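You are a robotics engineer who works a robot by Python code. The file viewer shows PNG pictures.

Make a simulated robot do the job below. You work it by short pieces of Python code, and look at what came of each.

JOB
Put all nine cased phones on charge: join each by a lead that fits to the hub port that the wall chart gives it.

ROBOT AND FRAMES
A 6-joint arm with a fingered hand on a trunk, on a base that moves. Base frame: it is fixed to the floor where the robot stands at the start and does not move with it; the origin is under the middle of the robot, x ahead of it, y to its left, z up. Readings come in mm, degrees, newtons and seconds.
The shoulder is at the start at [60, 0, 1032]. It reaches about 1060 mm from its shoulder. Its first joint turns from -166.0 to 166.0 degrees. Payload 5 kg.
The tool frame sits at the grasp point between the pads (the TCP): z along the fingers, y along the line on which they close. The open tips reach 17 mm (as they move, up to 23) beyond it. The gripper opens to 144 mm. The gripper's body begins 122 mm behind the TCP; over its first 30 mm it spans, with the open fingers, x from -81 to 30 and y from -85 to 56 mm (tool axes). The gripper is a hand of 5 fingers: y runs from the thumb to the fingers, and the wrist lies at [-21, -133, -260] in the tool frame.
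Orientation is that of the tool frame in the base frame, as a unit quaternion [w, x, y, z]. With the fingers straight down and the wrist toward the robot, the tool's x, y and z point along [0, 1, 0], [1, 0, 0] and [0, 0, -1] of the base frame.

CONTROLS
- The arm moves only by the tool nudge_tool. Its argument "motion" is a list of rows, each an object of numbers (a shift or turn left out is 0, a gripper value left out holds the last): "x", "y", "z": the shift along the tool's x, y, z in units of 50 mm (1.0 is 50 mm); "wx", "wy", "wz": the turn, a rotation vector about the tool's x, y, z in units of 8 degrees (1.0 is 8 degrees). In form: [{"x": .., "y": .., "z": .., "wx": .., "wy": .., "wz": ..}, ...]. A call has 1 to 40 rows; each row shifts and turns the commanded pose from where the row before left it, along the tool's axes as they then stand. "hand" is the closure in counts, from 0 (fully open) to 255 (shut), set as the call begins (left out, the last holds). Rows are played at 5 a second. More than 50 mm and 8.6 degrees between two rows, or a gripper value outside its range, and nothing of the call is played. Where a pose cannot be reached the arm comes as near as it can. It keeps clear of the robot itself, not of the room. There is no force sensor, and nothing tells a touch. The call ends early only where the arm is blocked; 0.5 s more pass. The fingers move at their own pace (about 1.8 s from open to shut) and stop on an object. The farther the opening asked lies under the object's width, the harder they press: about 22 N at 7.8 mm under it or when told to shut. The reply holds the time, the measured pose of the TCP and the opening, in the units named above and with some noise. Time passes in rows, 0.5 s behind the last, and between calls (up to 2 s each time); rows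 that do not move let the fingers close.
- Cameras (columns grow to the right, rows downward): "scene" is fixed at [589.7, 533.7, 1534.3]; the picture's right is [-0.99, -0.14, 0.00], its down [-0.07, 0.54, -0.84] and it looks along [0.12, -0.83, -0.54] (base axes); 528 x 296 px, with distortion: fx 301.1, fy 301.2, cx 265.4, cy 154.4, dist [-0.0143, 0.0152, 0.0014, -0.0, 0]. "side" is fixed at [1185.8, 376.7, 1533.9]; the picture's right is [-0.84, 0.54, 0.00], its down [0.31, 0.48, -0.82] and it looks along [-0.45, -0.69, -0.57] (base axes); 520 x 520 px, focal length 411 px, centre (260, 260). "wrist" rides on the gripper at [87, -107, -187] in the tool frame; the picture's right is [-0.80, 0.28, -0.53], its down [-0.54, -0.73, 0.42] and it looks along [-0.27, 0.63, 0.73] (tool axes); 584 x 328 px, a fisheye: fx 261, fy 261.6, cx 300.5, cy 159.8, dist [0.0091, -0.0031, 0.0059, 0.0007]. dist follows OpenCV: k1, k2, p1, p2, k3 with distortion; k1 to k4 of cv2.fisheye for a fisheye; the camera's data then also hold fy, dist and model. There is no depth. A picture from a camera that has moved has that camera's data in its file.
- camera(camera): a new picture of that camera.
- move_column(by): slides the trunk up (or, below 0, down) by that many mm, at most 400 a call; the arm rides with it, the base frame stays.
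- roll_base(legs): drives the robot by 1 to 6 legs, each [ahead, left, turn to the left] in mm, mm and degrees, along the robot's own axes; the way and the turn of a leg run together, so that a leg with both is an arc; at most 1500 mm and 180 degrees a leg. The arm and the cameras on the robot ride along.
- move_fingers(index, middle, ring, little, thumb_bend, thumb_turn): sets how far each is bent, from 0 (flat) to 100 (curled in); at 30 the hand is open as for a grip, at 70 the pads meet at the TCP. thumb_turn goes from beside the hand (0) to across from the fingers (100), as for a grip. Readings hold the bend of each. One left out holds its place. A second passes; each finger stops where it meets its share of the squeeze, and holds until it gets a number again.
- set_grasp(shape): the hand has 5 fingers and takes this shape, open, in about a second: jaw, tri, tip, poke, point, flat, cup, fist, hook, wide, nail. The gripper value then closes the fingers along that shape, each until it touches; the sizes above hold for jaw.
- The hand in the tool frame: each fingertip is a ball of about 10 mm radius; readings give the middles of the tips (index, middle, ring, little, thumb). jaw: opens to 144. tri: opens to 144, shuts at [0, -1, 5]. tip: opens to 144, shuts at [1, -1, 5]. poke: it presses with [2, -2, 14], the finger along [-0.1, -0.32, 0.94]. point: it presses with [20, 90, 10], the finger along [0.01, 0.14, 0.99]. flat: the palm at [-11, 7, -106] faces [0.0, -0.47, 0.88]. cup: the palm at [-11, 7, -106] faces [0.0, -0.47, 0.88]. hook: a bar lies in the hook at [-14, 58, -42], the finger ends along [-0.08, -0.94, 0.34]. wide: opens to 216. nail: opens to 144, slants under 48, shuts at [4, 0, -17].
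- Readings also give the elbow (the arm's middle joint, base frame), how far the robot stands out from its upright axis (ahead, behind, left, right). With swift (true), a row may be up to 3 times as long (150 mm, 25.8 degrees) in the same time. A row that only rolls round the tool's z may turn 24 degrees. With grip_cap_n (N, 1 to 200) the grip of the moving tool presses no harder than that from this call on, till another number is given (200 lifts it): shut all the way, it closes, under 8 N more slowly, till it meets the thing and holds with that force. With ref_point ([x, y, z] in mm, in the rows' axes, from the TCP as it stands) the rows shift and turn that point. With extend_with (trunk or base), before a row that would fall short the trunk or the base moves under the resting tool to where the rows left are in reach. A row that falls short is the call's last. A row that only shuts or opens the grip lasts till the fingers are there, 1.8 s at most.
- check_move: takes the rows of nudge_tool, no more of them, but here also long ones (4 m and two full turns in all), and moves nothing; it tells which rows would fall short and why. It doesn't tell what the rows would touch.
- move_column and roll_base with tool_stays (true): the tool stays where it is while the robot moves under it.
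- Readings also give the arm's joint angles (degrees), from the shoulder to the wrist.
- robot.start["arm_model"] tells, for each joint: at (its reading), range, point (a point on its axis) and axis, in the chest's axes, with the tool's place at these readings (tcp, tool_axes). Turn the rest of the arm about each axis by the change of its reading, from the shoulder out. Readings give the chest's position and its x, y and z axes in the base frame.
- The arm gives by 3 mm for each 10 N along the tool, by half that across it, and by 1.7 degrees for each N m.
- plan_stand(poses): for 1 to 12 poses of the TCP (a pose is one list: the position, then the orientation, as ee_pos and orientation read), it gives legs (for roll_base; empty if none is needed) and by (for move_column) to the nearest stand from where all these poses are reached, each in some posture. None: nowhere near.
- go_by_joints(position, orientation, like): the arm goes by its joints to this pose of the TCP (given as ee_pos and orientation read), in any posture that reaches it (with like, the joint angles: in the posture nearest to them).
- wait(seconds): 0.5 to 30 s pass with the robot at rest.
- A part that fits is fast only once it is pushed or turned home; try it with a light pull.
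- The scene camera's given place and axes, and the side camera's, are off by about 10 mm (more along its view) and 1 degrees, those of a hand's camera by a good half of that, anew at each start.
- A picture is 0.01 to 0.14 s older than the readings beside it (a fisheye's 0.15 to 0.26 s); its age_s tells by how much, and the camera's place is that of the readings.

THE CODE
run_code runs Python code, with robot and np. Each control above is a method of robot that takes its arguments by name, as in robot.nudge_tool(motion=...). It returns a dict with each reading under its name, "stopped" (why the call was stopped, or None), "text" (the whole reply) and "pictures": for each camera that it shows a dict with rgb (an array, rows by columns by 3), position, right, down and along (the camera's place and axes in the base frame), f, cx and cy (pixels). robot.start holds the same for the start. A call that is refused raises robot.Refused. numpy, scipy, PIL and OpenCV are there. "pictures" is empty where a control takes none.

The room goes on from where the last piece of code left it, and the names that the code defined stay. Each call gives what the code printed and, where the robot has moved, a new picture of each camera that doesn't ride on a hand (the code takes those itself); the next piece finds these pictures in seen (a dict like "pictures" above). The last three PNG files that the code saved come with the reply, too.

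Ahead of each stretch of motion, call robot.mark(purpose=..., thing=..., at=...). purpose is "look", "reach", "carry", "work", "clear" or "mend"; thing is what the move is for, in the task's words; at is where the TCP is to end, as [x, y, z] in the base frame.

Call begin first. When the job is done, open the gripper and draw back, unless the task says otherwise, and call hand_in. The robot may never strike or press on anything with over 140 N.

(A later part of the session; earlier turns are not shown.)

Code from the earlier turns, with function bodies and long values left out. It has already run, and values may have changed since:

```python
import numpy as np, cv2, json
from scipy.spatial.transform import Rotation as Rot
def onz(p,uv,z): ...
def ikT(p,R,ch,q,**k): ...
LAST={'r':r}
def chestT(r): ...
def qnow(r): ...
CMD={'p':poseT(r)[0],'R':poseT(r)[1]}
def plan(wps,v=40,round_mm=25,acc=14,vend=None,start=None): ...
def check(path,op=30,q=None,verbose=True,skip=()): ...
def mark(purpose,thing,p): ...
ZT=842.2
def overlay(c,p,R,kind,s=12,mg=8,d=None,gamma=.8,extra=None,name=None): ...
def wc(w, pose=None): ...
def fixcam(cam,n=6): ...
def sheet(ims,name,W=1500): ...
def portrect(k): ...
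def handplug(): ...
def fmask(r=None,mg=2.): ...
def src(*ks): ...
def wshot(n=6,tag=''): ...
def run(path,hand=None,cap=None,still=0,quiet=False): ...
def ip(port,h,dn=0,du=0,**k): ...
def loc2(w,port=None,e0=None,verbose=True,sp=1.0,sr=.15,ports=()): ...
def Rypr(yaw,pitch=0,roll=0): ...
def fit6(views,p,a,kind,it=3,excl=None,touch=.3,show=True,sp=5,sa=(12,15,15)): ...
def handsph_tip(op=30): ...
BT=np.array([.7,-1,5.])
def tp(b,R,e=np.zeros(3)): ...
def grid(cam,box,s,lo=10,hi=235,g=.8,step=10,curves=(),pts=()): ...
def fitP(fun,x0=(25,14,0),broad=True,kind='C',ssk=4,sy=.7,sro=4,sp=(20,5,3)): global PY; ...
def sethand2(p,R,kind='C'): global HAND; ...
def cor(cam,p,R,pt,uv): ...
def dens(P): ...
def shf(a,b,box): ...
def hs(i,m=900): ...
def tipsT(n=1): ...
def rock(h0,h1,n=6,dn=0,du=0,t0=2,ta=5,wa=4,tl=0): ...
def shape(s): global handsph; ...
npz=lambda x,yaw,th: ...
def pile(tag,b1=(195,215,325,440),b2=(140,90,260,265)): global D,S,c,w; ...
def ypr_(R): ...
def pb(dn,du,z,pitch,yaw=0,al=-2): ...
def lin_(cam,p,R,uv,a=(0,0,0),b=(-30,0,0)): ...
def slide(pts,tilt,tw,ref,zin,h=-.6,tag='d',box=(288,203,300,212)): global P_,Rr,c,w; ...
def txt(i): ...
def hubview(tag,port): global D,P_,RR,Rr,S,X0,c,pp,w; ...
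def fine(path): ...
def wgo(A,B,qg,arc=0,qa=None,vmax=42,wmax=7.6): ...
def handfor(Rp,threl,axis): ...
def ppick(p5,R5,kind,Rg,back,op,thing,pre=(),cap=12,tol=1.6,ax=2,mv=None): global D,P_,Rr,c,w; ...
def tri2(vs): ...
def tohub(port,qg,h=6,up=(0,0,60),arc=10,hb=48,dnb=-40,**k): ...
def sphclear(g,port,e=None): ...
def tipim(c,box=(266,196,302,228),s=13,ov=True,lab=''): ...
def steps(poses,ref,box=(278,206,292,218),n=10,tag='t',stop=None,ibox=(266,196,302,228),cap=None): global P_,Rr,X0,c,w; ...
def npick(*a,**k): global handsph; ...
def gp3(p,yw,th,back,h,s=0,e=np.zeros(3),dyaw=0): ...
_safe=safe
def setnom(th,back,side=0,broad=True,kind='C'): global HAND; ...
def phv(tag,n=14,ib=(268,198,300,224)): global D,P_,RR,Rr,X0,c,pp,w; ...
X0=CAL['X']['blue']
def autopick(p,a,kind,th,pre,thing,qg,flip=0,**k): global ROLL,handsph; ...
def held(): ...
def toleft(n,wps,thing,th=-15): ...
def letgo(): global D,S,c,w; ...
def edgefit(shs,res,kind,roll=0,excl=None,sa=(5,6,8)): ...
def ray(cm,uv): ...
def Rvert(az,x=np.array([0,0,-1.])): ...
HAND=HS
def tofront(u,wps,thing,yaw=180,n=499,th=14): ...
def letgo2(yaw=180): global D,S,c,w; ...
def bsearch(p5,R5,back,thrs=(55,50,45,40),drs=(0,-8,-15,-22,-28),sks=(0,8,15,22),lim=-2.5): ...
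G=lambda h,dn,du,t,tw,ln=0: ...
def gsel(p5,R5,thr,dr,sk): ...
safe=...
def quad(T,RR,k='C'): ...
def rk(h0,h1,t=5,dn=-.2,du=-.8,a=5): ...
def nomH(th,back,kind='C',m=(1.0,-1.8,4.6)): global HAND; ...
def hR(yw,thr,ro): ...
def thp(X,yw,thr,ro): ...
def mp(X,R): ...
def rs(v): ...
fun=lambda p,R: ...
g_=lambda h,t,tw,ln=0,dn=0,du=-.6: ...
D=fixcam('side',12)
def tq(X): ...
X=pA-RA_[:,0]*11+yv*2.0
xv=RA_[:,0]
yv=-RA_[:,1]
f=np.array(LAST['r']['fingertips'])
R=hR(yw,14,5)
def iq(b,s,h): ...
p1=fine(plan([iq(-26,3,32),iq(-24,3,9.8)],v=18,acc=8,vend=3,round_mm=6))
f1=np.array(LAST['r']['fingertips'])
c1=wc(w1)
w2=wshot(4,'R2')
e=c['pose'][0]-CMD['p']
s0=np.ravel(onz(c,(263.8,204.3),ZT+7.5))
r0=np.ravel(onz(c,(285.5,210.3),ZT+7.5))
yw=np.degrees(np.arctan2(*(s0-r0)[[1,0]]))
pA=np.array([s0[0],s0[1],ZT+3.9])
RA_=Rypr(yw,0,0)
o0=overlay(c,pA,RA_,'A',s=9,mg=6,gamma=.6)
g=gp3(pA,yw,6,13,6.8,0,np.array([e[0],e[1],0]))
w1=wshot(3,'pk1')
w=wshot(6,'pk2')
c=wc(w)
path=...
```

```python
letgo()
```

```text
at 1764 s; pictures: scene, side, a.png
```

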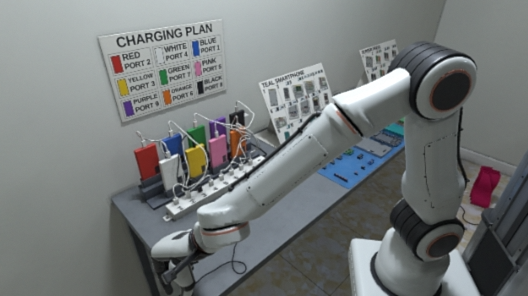

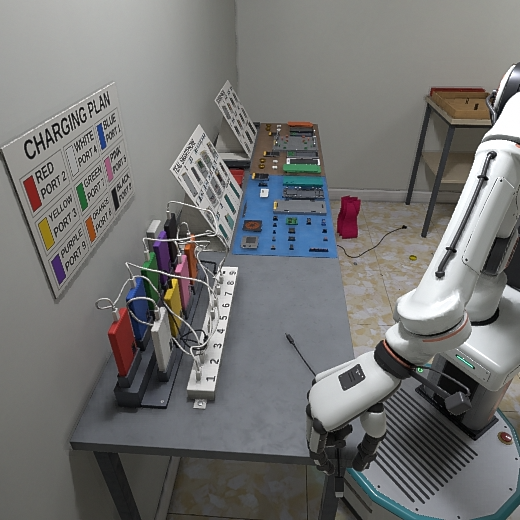

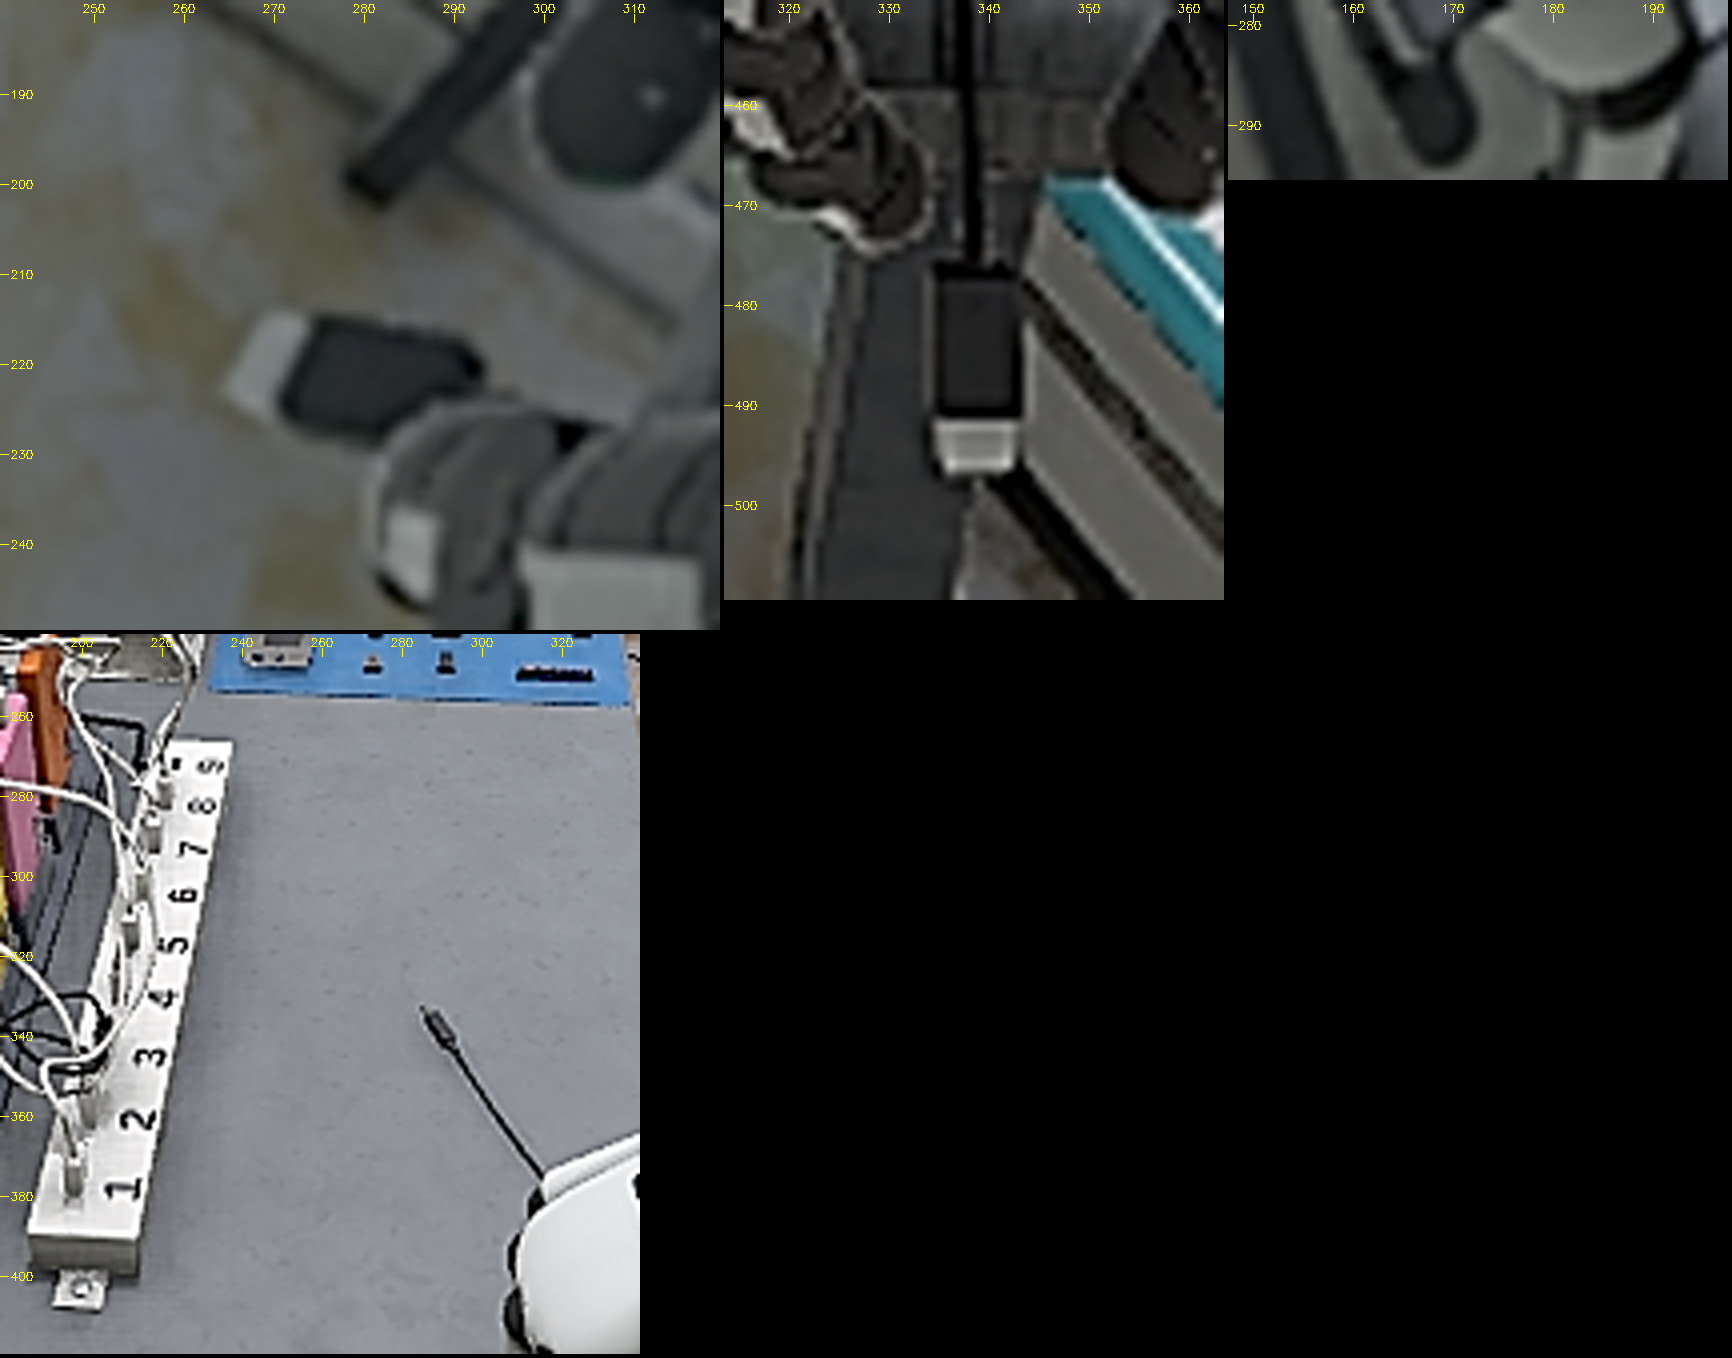

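```python
sh_=tri2([(c,(272.3,220.7)),(D,(338.8,491.3))]); a0=[95,35,0]
p5,a5=fit6([c,D],sh_,a0,'A',excl=fmask(),touch=1e3,show=False,sp=2,sa=(8,12,15)); R5=Rypr(*a5); sheet([overlay(x,p5,R5,'A',s=14,mg=5,gamma=.6) for x in (c,D)],'a.png',1960)
handsph=handsph_tip; res=[]; q0=qnow(LAST['r'])
for sg in (1,-1):
  for thr in (55,45,35):
    for dr in (-28,-15,0,15,28):
        ax=sg*R5[:,2]; Rg=handfor(R5,thr,Rot.from_rotvec(np.radians(dr)*R5[:,0]).apply(ax)); g=tp(p5-R5[:,0]*14,Rg)
        for qs0 in (q0,np.array([-30,20,120,-120,60,120.]),np.array([-30,30,100,0,60,0.])):
            e_,wo,qs=check([g],18,q=qs0,verbose=False)
            if e_<.5: res.append((wo['table'][:2],sg,thr,dr,qs[0].round(0).tolist(),Rg[:,2].round(2).tolist())); break
res.sort(key=lambda r:-r[0][0])
for r in res[:16]: print(r)
```

```text
tri [595.1 651.8 810.8] [ 0.2 -0.   0.1  0.2]
fit6 [595.5 650.3 810.6] h -31.6 ypr [92.1 45.1 -4.5] rms 7.3 low -39.9
((-12.0, 21), -1, 55, -28, [-12.0, 32.0, 92.0, -26.0, 75.0, 75.0], [-0.45, 0.29, -0.84])
((-13.0, 6), -1, 55, -15, [-8.0, 36.0, 86.0, -22.0, 85.0, 72.0], [-0.53, 0.37, -0.77])
((-13.0, 6), -1, 55, 0, [-4.0, 41.0, 80.0, -17.0, 96.0, 71.0], [-0.58, 0.47, -0.67])
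((-13.0, 6), -1, 55, 15, [-0.0, 46.0, 77.0, -13.0, 105.0, 71.0], [-0.6, 0.57, -0.56])
((-13.0, 6), -1, 45, -28, [-12.0, 39.0, 81.0, -32.0, 89.0, 63.0], [-0.56, 0.16, -0.81])
((-13.0, 6), -1, 45, -15, [-8.0, 44.0, 75.0, -28.0, 100.0, 60.0], [-0.65, 0.25, -0.72])
((-13.0, 6), -1, 45, 0, [-4.0, 49.0, 69.0, -24.0, 111.0, 58.0], [-0.71, 0.37, -0.59])
((-13.0, 6), -1, 35, -28, [-12.0, 47.0, 69.0, -39.0, 105.0, 50.0], [-0.65, 0.02, -0.76])
((-13.0, 6), -1, 35, -15, [-8.0, 52.0, 62.0, -37.0, 116.0, 45.0], [-0.75, 0.13, -0.65])
((-15.0, 14), 1, 45, 28, [-24.0, 33.0, 143.0, 50.0, -98.0, 13.0], [0.67, 0.37, -0.64])
((-16.5, 17), 1, 45, 15, [-17.0, 39.0, 143.0, 42.0, -115.0, 17.0], [0.69, 0.49, -0.53])
((-17.2, 17), 1, 55, 28, [-16.0, 30.0, 144.0, 32.0, -94.0, 20.0], [0.54, 0.49, -0.69])
((-19.0, 17), 1, 55, 0, [1.0, 42.0, 139.0, 7.0, -117.0, 14.0], [0.54, 0.68, -0.49])
((-19.0, 17), 1, 55, 15, [-8.0, 36.0, 143.0, 22.0, -107.0, 19.0], [0.56, 0.58, -0.6])
((-19.0, 17), 1, 45, 0, [-6.0, 46.0, 140.0, 29.0, -130.0, 15.0], [0.68, 0.62, -0.4])
((-19.0, 17), 1, 35, -15, [-3.0, 57.0, 132.0, 36.0, -157.0, 17.0], [0.72, 0.68, -0.16])
at 1764 s; pictures: a.png
```

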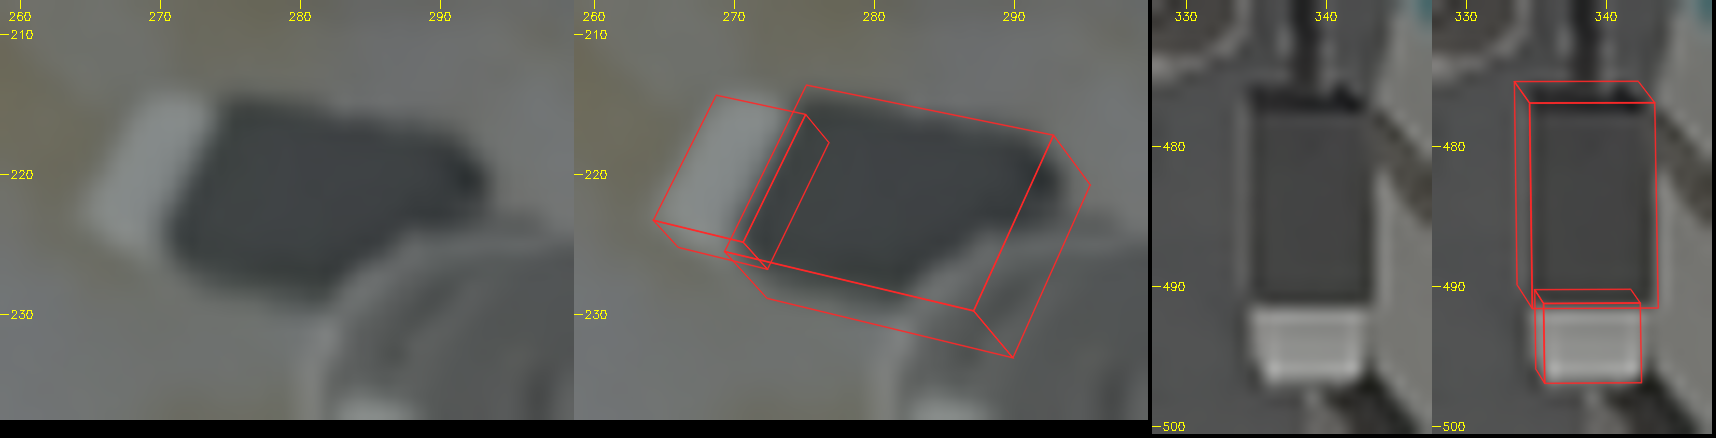

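```python
res=[]
def gs2(thr,dr,sk,sg=-1):
    ax=sg*R5[:,2]; Q=Rot.from_rotvec(np.radians(dr)*R5[:,0]).as_matrix(); wv=np.cross(R5[:,0],Q@ax); return Rot.from_rotvec(np.radians(-sk)*wv).as_matrix()@handfor(R5,thr,Q@ax)
for thr in (55,47,40):
  for dr in (-28,-35,-42,-48):
    for sk in (-24,-12,0,12):
        Rg=gs2(thr,dr,sk); e_,wo,qs=check([tp(p5-R5[:,0]*13,Rg)],21,q=np.array([-12,32,92,-26,75,75.]),verbose=False)
        if e_<.5 and wo['table'][0]>-6: res.append((-dr,abs(sk),thr,dr,sk,wo['table'][:2],qs[0].round(0).tolist()))
res.sort()
for r in res[:30]: print(r[2:])
```

```text
(40, -35, -24, (-5.5, 3), [-22.0, 50.0, 66.0, -60.0, 116.0, 68.0])
(40, -42, -12, (-3.4, 4), [-21.0, 41.0, 79.0, -50.0, 96.0, 69.0])
(47, -42, -12, (-4.9, 3), [-21.0, 36.0, 86.0, -47.0, 86.0, 79.0])
(40, -42, -24, (-3.0, 3), [-24.0, 47.0, 72.0, -61.0, 109.0, 73.0])
(47, -42, -24, (-5.4, 3), [-25.0, 41.0, 80.0, -58.0, 99.0, 85.0])
(40, -48, 0, (-3.7, 21), [-19.0, 35.0, 87.0, -42.0, 80.0, 65.0])
(40, -48, -12, (0.3, 3), [-23.0, 39.0, 83.0, -53.0, 91.0, 73.0])
(47, -48, -12, (-2.6, 3), [-23.0, 34.0, 90.0, -50.0, 81.0, 83.0])
(55, -48, -12, (-5.8, 3), [-23.0, 29.0, 98.0, -49.0, 71.0, 95.0])
(40, -48, -24, (-0.9, 3), [-26.0, 44.0, 77.0, -63.0, 103.0, 78.0])
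(47, -48, -24, (-3.3, 3), [-27.0, 39.0, 85.0, -60.0, 94.0, 89.0])
at 1764 s; pictures: none, as the robot has not moved
```

```python
Rg=gs2(41,-42,-12); e=c['pose'][0]-CMD['p']; g=tp(p5-R5[:,0]*14-Rg[:,1]*3.5,Rg,e); pre_=(g[0]-Rg[:,2]*26+[0,5,4],Rg)
path=fine(plan([pre_,(g[0]-Rg[:,2]*7+[0,1,0],Rg),g],v=18,acc=7,vend=3,round_mm=6)); _safe(path,20,-3.5,()); mark('reach','hub plug of the black lead for the purple phone',g[0]); run(path,hand=216,still=1,quiet=True)
w1=wshot(8,'G1'); c1=wc(w1); D1=fixcam('side',8); f=np.array(LAST['r']['fingertips']); B1=f[[0,4]]@c1['pose'][1].T+c1['pose'][0]; m1=(B1.mean(0)-(p5-R5[:,0]*14))@Rg; print((c1['pose'][0]-CMD['p']).round(1),m1.round(1))
sx=np.cross(R5[:,0],Rg[:,1]); sx/=np.linalg.norm(sx); off=(B1.mean(0)-p5)@sx; print('side off',off)
if abs(off)>.9: run([(CMD['p']-sx*off,CMD['R'])],quiet=True)
run([],hand=255,cap=3,still=4,quiet=True); h1=held(); run([],cap=13,still=2,quiet=True); print(h1,held(),LAST['r']['fingertips'][0],LAST['r']['fingertips'][4])
w=wshot(10,'G2'); c=wc(w); D=fixcam('side',10); P_,Rr=c['pose']; setnom(41,14,0,True,'A'); ph,Rh=handplug()
sheet([overlay(c1,p5,R5,'A',s=9,mg=10,gamma=.6),overlay(D1,p5,R5,'A',s=9,mg=10,gamma=.6),overlay(c,P_+Rr@ph,Rr@Rh,'A',s=12,mg=7,gamma=.6),overlay(D,P_+Rr@ph,Rr@Rh,'A',s=10,mg=8,gamma=.6)],'a.png',1960)
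```

```text
rows 21 ikerr 0.0 qend [-21.  40.  79. -50.  95.  71.] qmin [-22.  11.  76. -55.  32.  67.] qmax [-20.  40. 120. -49.  99.  83.] dq [0. 2. 3. 1. 4. 2.]
  clear {'table': (1.9, 3, 20)}
[ 0.1 -3.2 -2.9] [-0.9 -3.4  0.2]
side off 0.7168888773806723
26.2 23.9 [2.5, 9.8, 5.8] [0.6, -14.1, 3.5]
at 1773 s; pictures: scene, side, a.png
```

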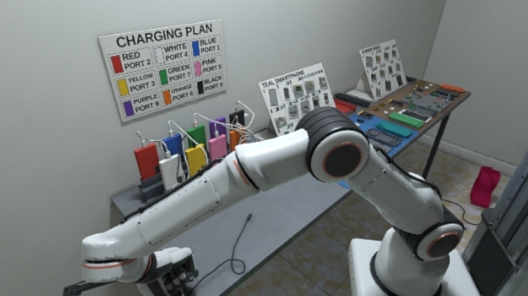

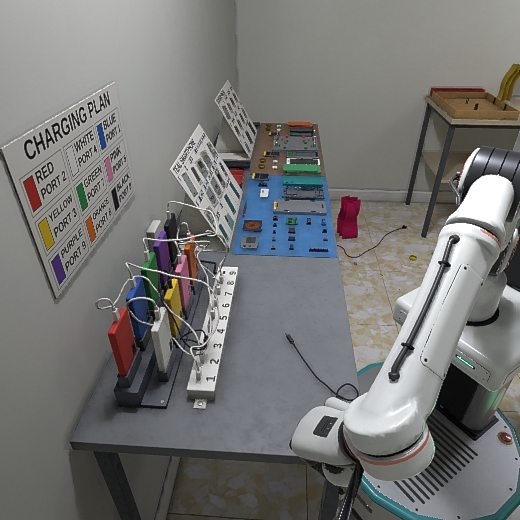

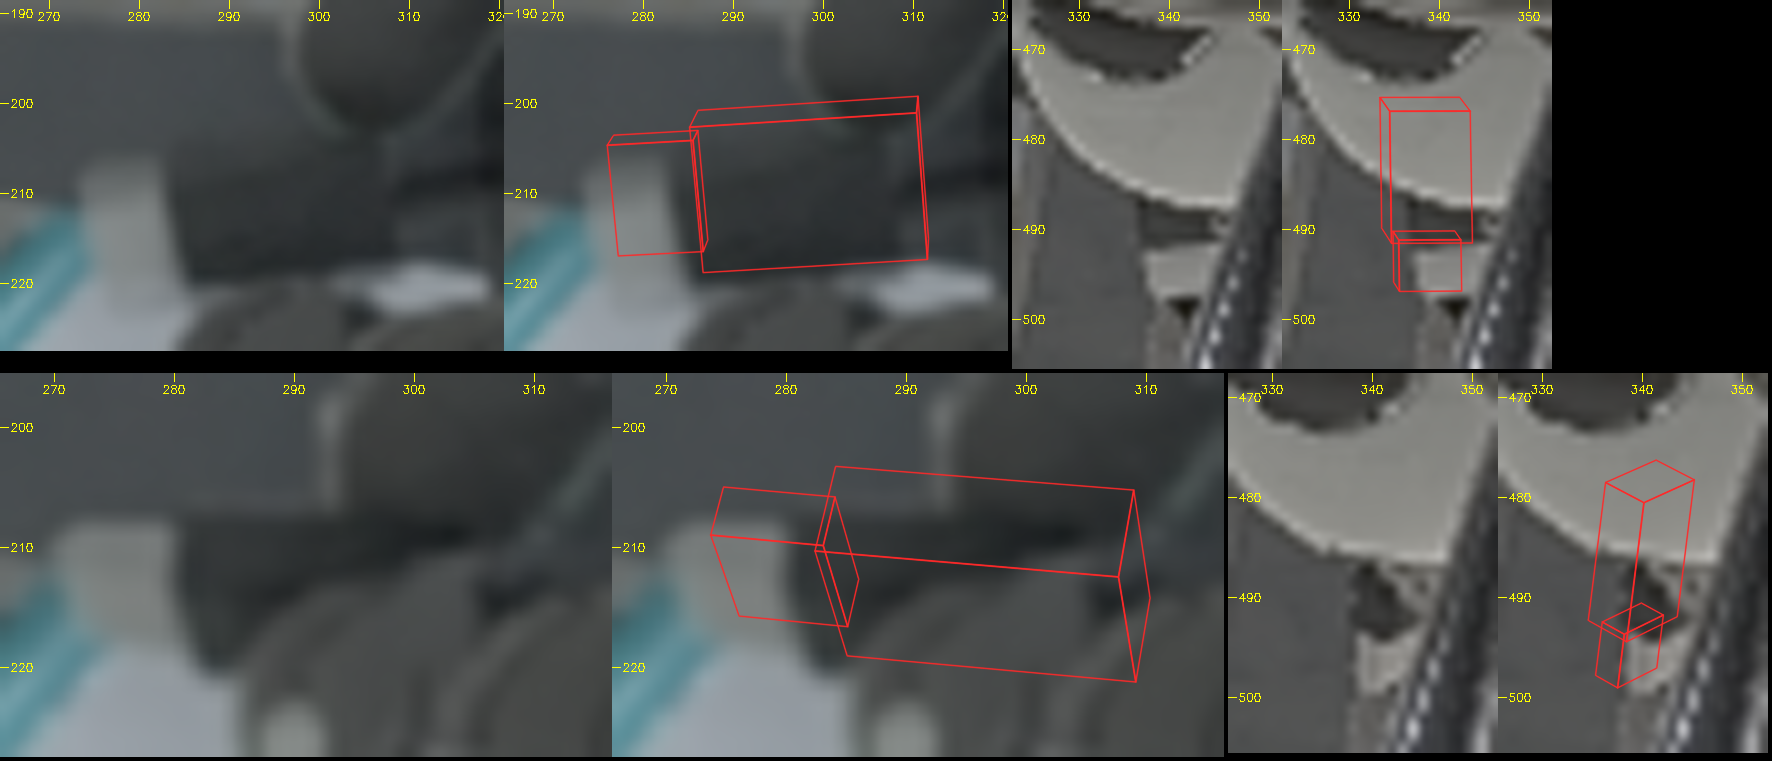

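```python
setnom(44,17,3,True,'A'); port='h9'; ERR=np.array([1.,-1.8,.8]); ch=chestT(LAST['r']); qh,e_,_=ikT(*ip('h9',40,dn=-30,tilt=10),ch,np.array([25,15,113,-85,43,50.])); print(qh.round(0))
for h,t in ((2,10),(-12,0)): e_,wo,qs=check([ip('h9',h,tilt=t)],4,q=qh,verbose=False); print({k:v[:2] for k,v in wo.items() if v[0]<45},sphclear(ip('h9',h,tilt=t),'h8'))
A=(CMD['p']+[0,6,70],CMD['R']); B0=ip('h9',60,dn=-120,du=10,tilt=10)
path=fine(plan([A],v=20,acc=8,vend=14)+wgo(A,B0,qh,arc=45,vmax=32)+plan([ip('h9',38,dn=-60,du=-6,tilt=10),ip('h9',22,dn=-14,du=-3,tilt=10)],start=B0,v=14,acc=10,vend=4,round_mm=15)); safe(path,4,m=0,skip=())
T=np.array([p_+R_@BT for p_,R_ in path]); print(T[::4].round(0).tolist())
mark('carry','hub plug of the purple phone\'s lead to port 9',ip('h9',3)[0]); k=len(path)-9; run(path[:k],cap=12,quiet=True); print(held()); assert held()>22; run(path[k:],still=1,quiet=True)
im=phv('T0',ib=(258,196,312,228)); S=fixcam('scene',10); sheet(im[:2]+[grid(c,(190,150,350,270),5,g=.7,step=20,curves=[portrect('h9')]),grid(S,(190,100,330,240),5,step=20),grid(D,(130,190,340,360),4,step=20)],'a.png',1960)
```

```text
[ 29.   9. 120. -94.  41.  55.]
{'table': (44.5, 11), 'hub': (14.5, 11), 'front': (12.3, 54), 'rack': (35.7, 0), 'plate': (43.0, 0)} (np.float64(22.4), 14, np.float64(20.1), 14)
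{'table': (30.3, 11), 'hub': (0.3, 11), 'front': (12.3, 54), 'rack': (29.0, 3), 'plate': (30.0, 0)} (np.float64(11.0), 14, np.float64(10.8), 28)
rows 41 ikerr 0.0 qend [ 29.  13. 118. -96.  40.  58.] qmin [-21.  -9.  74. -96.  40.  52.] qmax [ 29.  40. 134. -50. 105.  70.] dq [4. 4. 5. 2. 4. 2.]
  clear {'table': (7.2, 3, 0), 'hub': (34.5, 11, 40), 'front': (29.6, 54, 40), 'rack': (56.1, 0, 40), 'plate': (66.8, 0, 40)}
[[593.0, 646.0, 831.0], [593.0, 651.0, 894.0], [603.0, 618.0, 907.0], [627.0, 532.0, 937.0], [660.0, 418.0, 966.0], [694.0, 298.0, 975.0], [723.0, 196.0, 968.0], [741.0, 133.0, 959.0], [764.0, 119.0, 950.0], [810.0, 109.0, 933.0], [850.0, 112.0, 920.0]]
23.6
T0 tip [-11.6  -3.5  21.6] err [ 3.5 -2.   0.4] [1.4, 9.5, 6.0] [0.6, -14.1, 3.5]
at 1783 s; pictures: scene, side, a.png
```

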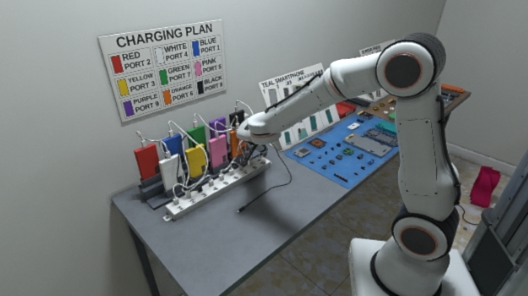

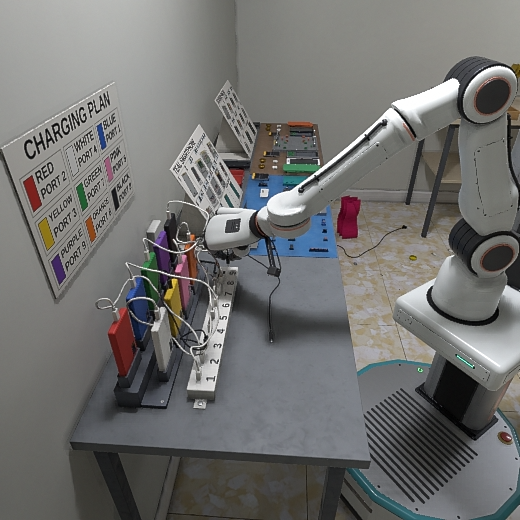

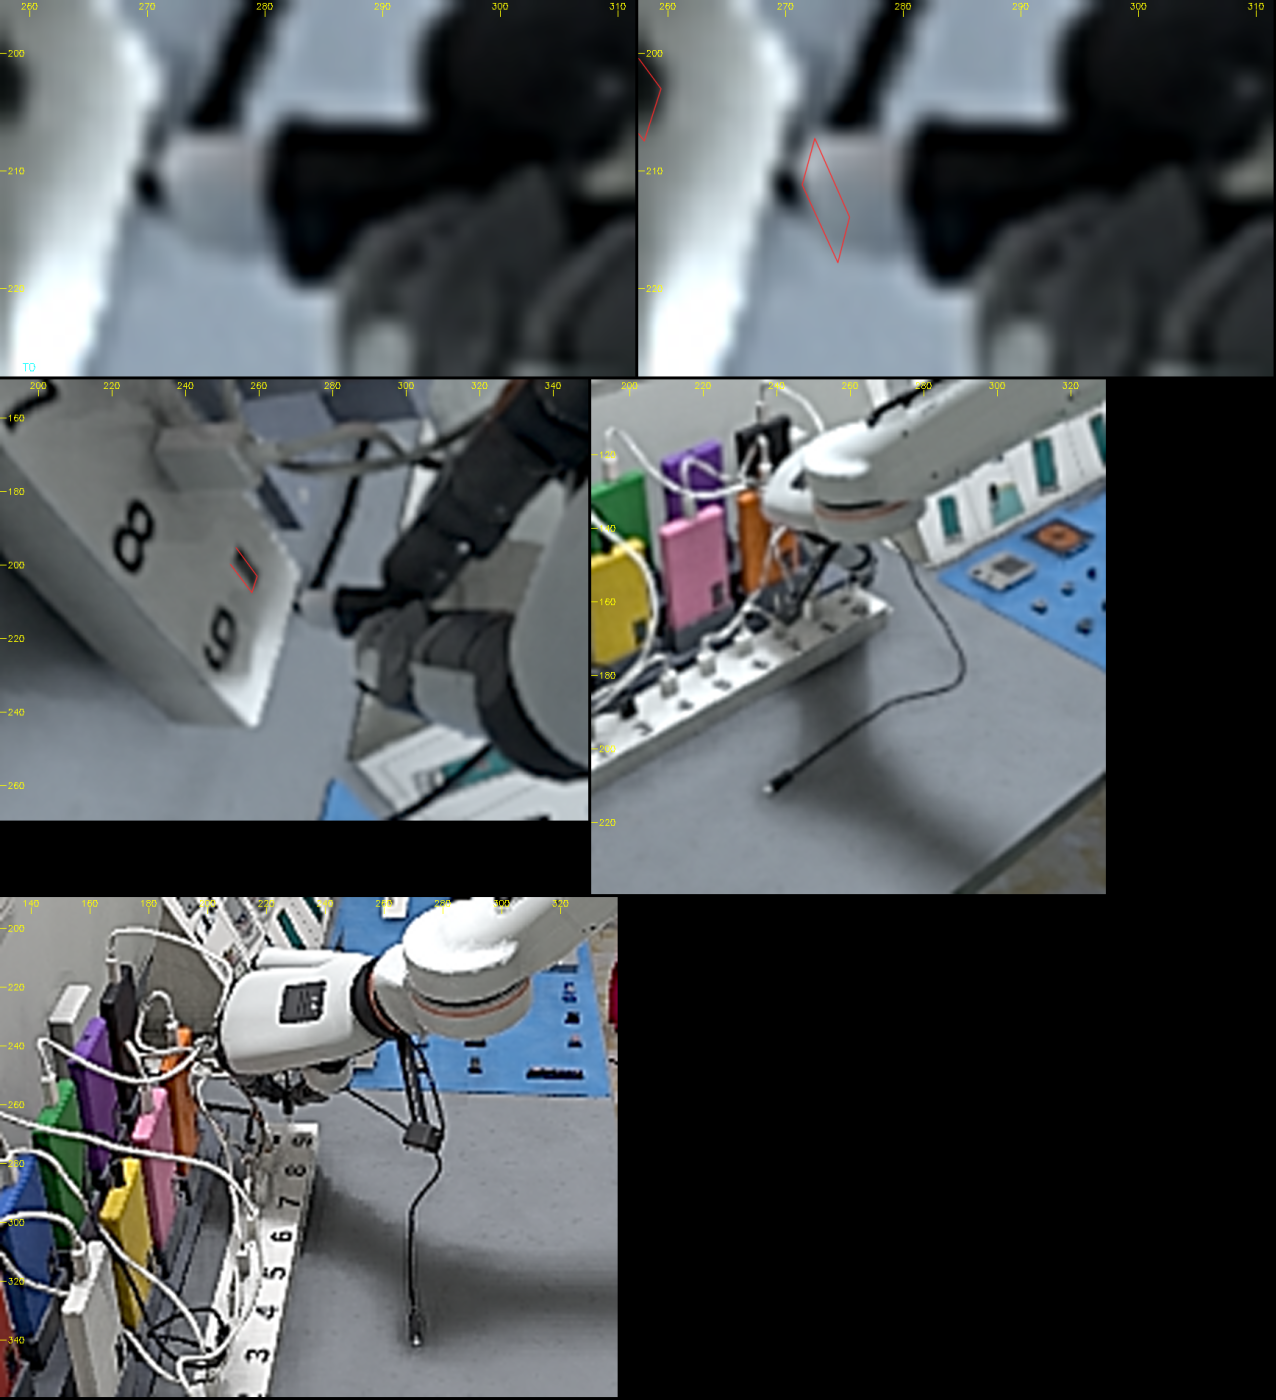

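```python
fun=lambda p,R:np.r_[cor(c,p,R,(9,-5.8,-2.1),(272.2,206.8))/.5,cor(c,p,R,(9,-5.8,2.1),(271.2,210.8))/.6,cor(c,p,R,(9,5.8,2.1),(274.6,216.6))/.7,lin_(c,p,R,(283,205.6),(0,-7.3,-3.7),(-23,-7.3,-3.7))/.4,lin_(c,p,R,(294,206),(0,-7.3,-3.7),(-23,-7.3,-3.7))/.4,cor(c,p,R,(0,7.4,3.6),(283,220))/.8]
pp,RR=fitP(fun,x0=(44,17,3),broad=True,kind='A',ssk=2,sy=.5,sro=3,sp=(6,3,3)); sethand2(pp,RR,'A'); o0=overlay(c,pp,RR,'A',s=10,mg=5,gamma=.6)
ERR=np.array([2.8,-1.9,.5]); run(fine(plan([ip('h9',12,dn=-2,du=1.5,tilt=10),ip('h9',4.5,du=1.5,tilt=10)],v=10,acc=8,vend=2)),quiet=True,still=1)
sheet(phv('T1',ib=(262,198,298,226))[:2]+[o0],'a.png',1960); print(held())
```

```text
th,back,side,skew,roll,dy [45.5 17.6  1.8  0.1 -1.6  0. ] sd [2.6 0.7 1.  1.7 2.7 0.5] res [ 0.2  0.2 -0.  -0.4 -0.4  0.7  0.5 -0.3  0.1  0. ]
T1 tip [1.2 1.1 4.3] err [ 4.  -2.   0.3] [1.4, 9.5, 6.0] [0.6, -14.1, 3.5]
23.6
at 1784 s; pictures: scene, side, a.png
```

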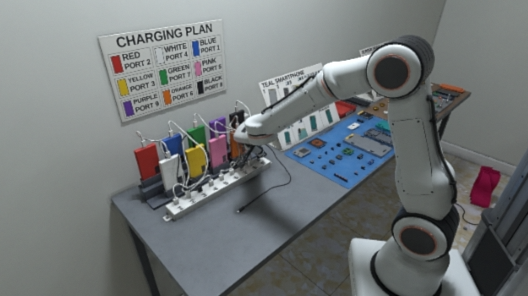

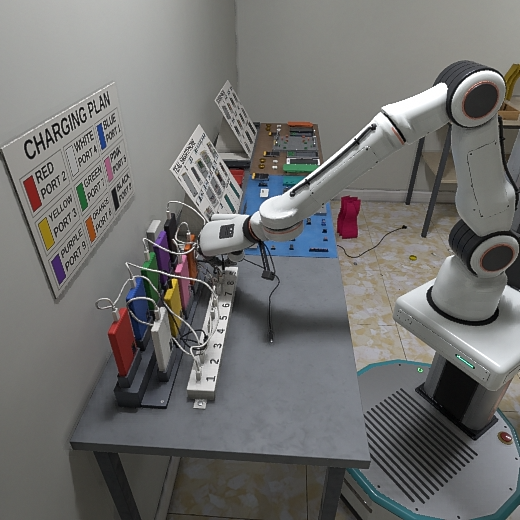

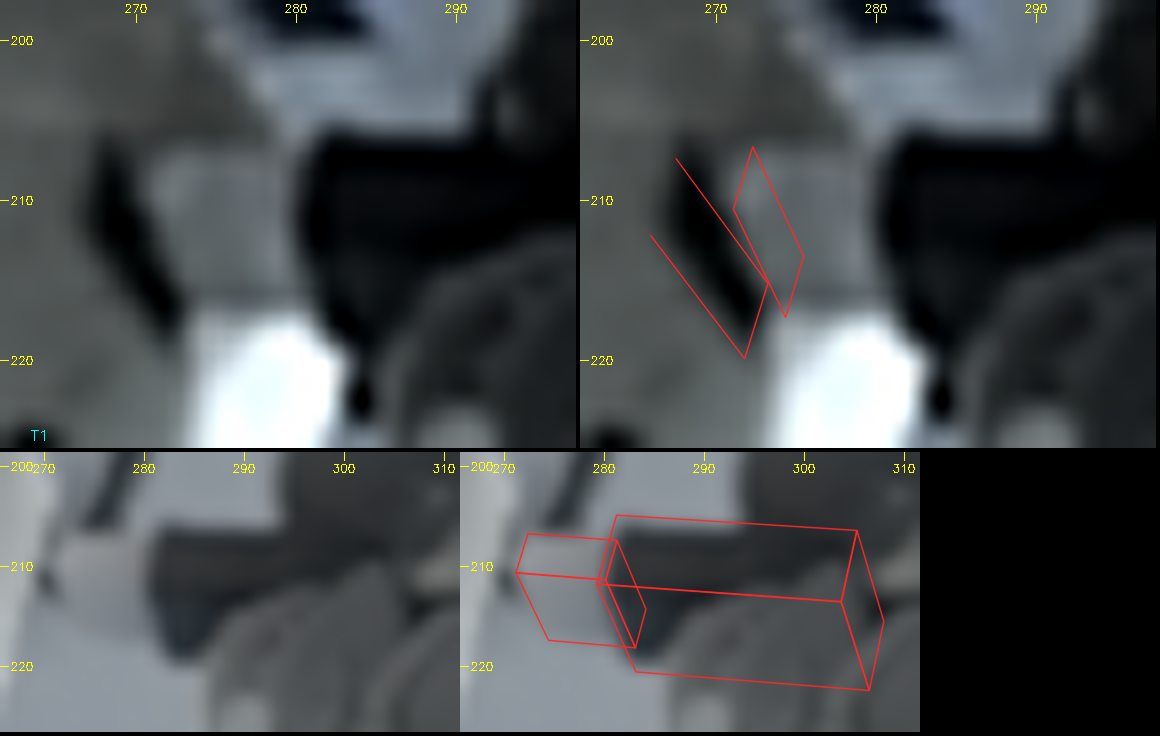

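```python
ERR=np.array([3.6,-2.2,.5]); mark('work','hub plug of the purple phone\'s lead into port 9',G(-9,0,0,0,0)[0])
out=steps([[G(2.6,0,1.6,10,0),G(1.2,0,1.6,10,0)],[G(.4,0,1.6,10,1.5),G(-.4,0,1.6,10,0)],[G(-.9,0,.6,10,-1.5),G(-1.3,0,-.6,10,0)],[G(-1.7,0,-.7,5,1.5),G(-2.4,0,-.4,1,0)]],'T1',box=(277,202,292,219),tag='j',ibox=(262,198,298,226),stop=lambda o,d,s:np.hypot(*s)>1.6)
```

```text
0 tip [0.6 1.9 2.6] derr [0.6 0.5 1.4] px [0.2 0.2] read-ERR [-1.   1.5 -1. ] w 4.9 [1.4, 9.5, 6.0] [0.6, -14.1, 3.5]
1 tip [ 1.1  1.8 -0.5] derr [ 1.2  0.5 -0.1] px [0.7 0.2] read-ERR [-0.3  1.7 -1.3] w 4.9 [1.4, 9.5, 6.0] [0.6, -14.1, 3.5]
2 tip [ 1.1  0.2 -1. ] derr [1.2 0.9 0.3] px [ 0.7 -0.3] read-ERR [-1.5  2.2 -1. ] w 5.0 [1.4, 9.5, 6.0] [0.6, -14.1, 3.5]
3 tip [-0.7 -0.9  1.1] derr [-0.7 -0.3  3.5] px [ 0.6 -0.5] read-ERR [-0.5  1.   1.1] w 5.0 [1.8, 11.0, 5.4] [0.6, -14.1, 3.5]
at 1787 s; pictures: scene, side, a.png
```

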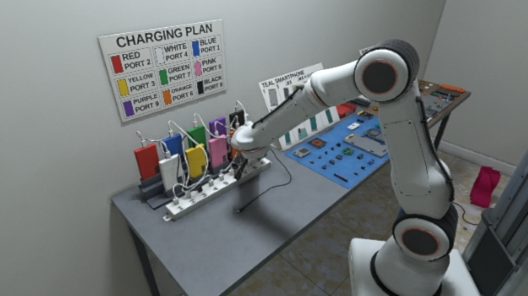

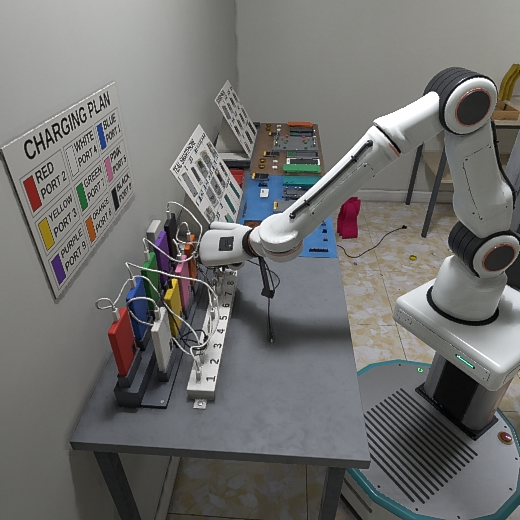

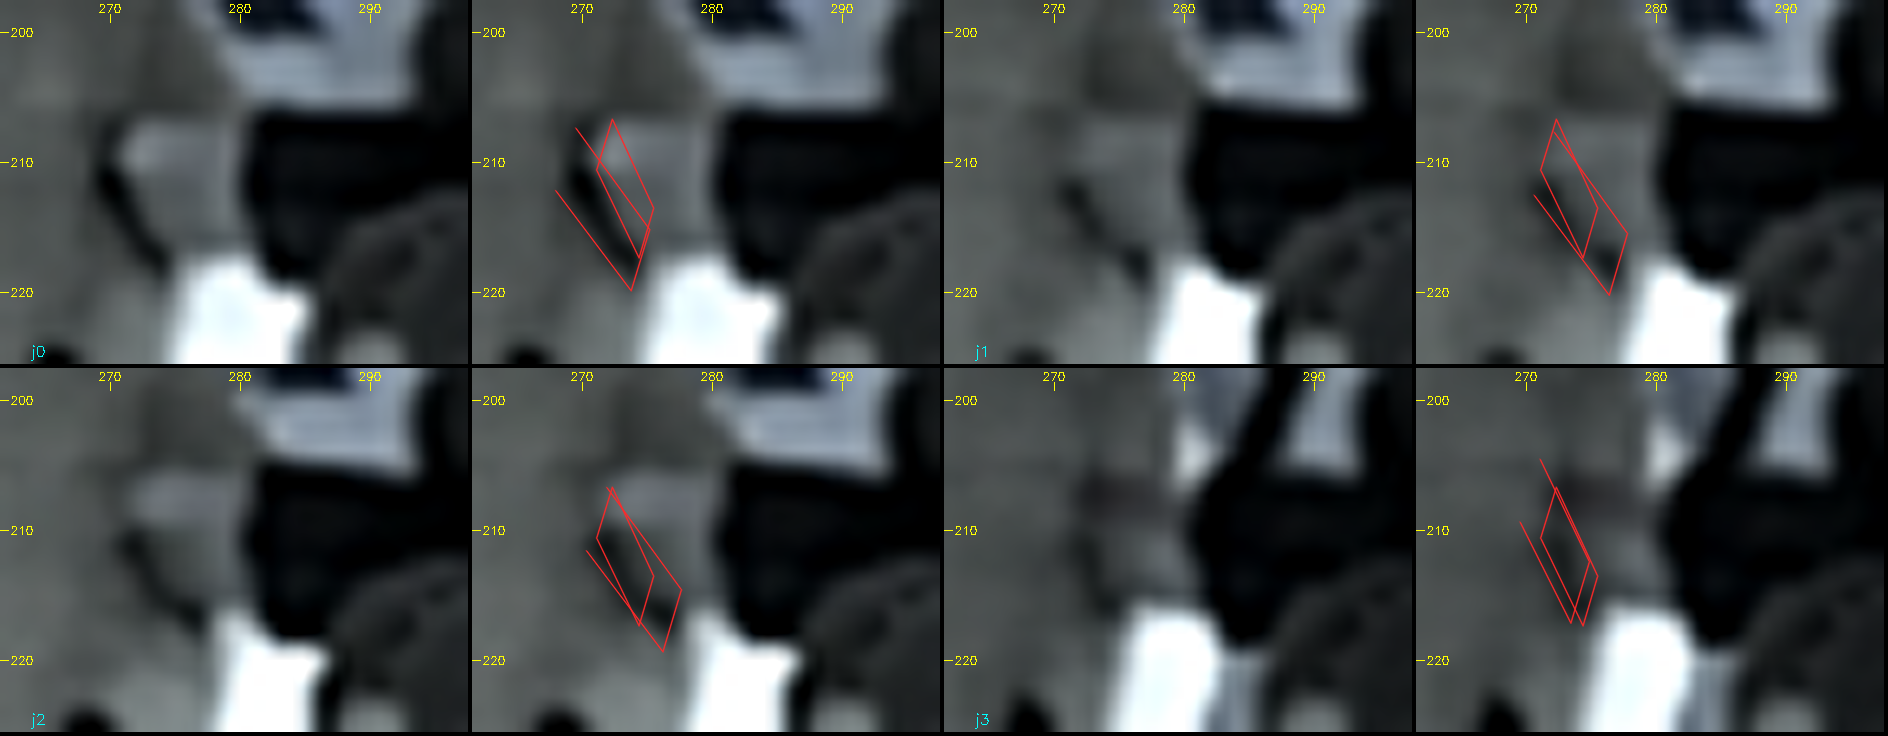

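```python
ERR=np.array([4.6,-1.8,.8])
out=steps([[G(-.5,0,-.4,3,0),G(1.8,0,.3,9,0),G(1.5,0,1.3,10,0),G(.3,0,1.3,10,0),G(-.5,0,1.3,10,0)],[G(-.9,0,.4,10,-3),G(-1.3,0,-.7,10,3),G(-1.6,0,-.9,6,0),G(-2,0,-.7,4,-4),G(-2.4,0,-.5,1,0),G(-2.8,0,-.5,1,4),G(-3.2,0,-.4,1,0)]],'T1',box=(277,202,292,219),tag='j',ibox=(262,198,298,226),n=7)
```

```text
0 tip [ 0.3  0.9 -1. ] derr [ 0.4 -0.2 -0.5] px [ 0.9 -0.4] read-ERR [-2.   0.5 -1.2] w 5.0 [1.8, 11.0, 5.4] [0.6, -14.1, 3.5]
1 tip [-0.7 -1.4 -1.4] derr [-0.7 -0.6  1.8] px [ 1.3 -0.8] read-ERR [-0.8  0.7 -0.3] w 4.9 [1.8, 11.0, 5.4] [0.6, -14.1, 3.5]
at 1790 s; pictures: scene, side, a.png
```

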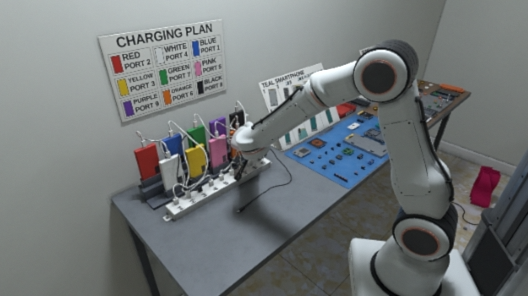

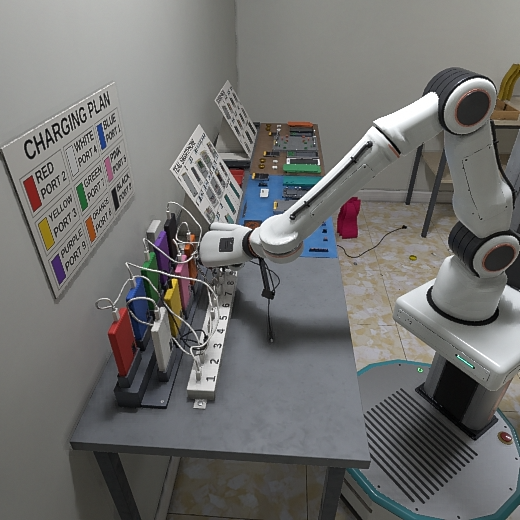

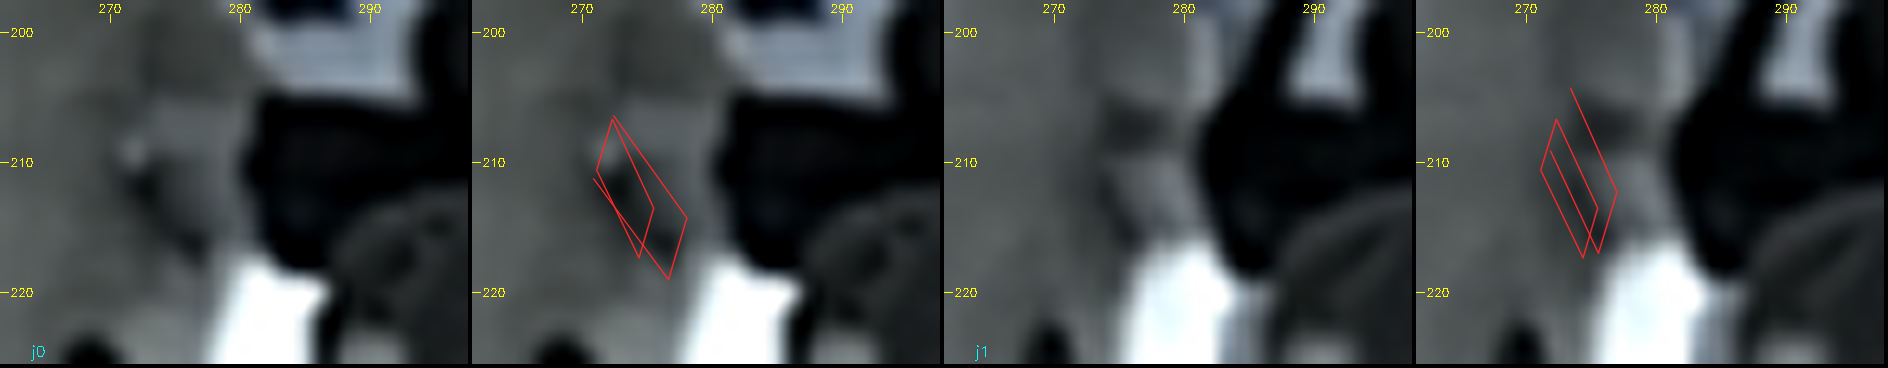

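```python
run([G(-1,0,-.4,2,0),G(1.5,0,0,5,0),G(3.5,0,1,9,0),G(4,0,1.2,10,0)],quiet=True,still=1); w=wshot(12,'T2'); c=loc2(w,port,e0=ERR,verbose=False); P_,Rr=c['pose']; print((P_+Rr@HAND['tip']-X0).round(1), c['err'].round(1), LAST['r']['fingertips'][0], LAST['r']['fingertips'][4])
sheet([tipim(c,(262,198,298,226),s=22,ov=False),tipim(c,(262,198,298,226),s=22)],'a.png',1960)
```

```text
[-0.1  0.7  2.6] [ 4.7 -1.9 -0.6] [1.8, 11.0, 5.4] [0.6, -14.1, 3.5]
at 1791 s; pictures: scene, side, a.png
```

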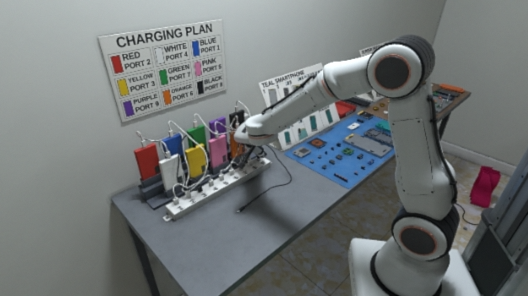

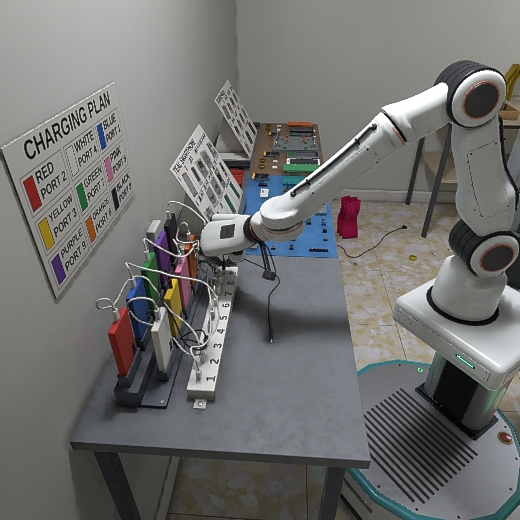

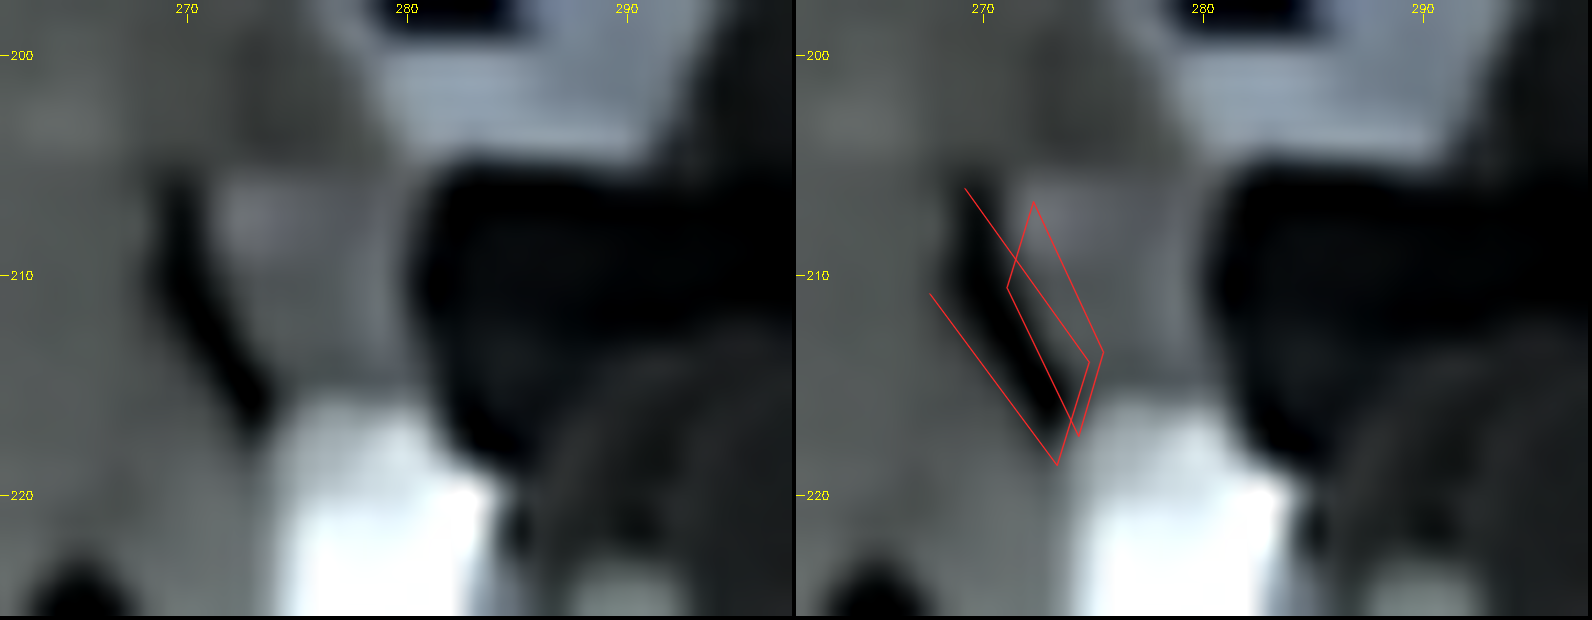

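```python
ERR=np.array([5.8,-1.8,.2])
out=steps([[G(3,0,1.4,10,0),G(1.5,0,1.4,10,0),G(.3,0,1.4,10,0),G(-.5,0,1.4,10,0)],[G(-.9,0,.4,10,-3),G(-1.3,0,-.7,10,3),G(-1.6,0,-.9,6,0),G(-2,0,-.7,4,-4),G(-2.4,0,-.5,1,0),G(-2.8,0,-.5,1,4),G(-3.2,0,-.4,1,0)]],'T2',box=(277,202,292,219),tag='j',ibox=(262,198,298,226),n=6)
```

```text
0 tip [-1.1  0.8  0.2] derr [-1.  -0.2  0.7] px [ 0.5 -0.1] read-ERR [-2.5 -0.1 -2. ] w 4.9 [1.8, 11.0, 5.4] [0.6, -14.1, 3.5]
1 tip [-0.3 -1.  -1.2] derr [-0.3 -0.4  2. ] px [ 1.  -0.4] read-ERR [-2.5  0.7  0.3] w 4.9 [1.8, 11.0, 5.4] [0.6, -14.1, 3.5]
at 1794 s; pictures: scene, side, a.png
```

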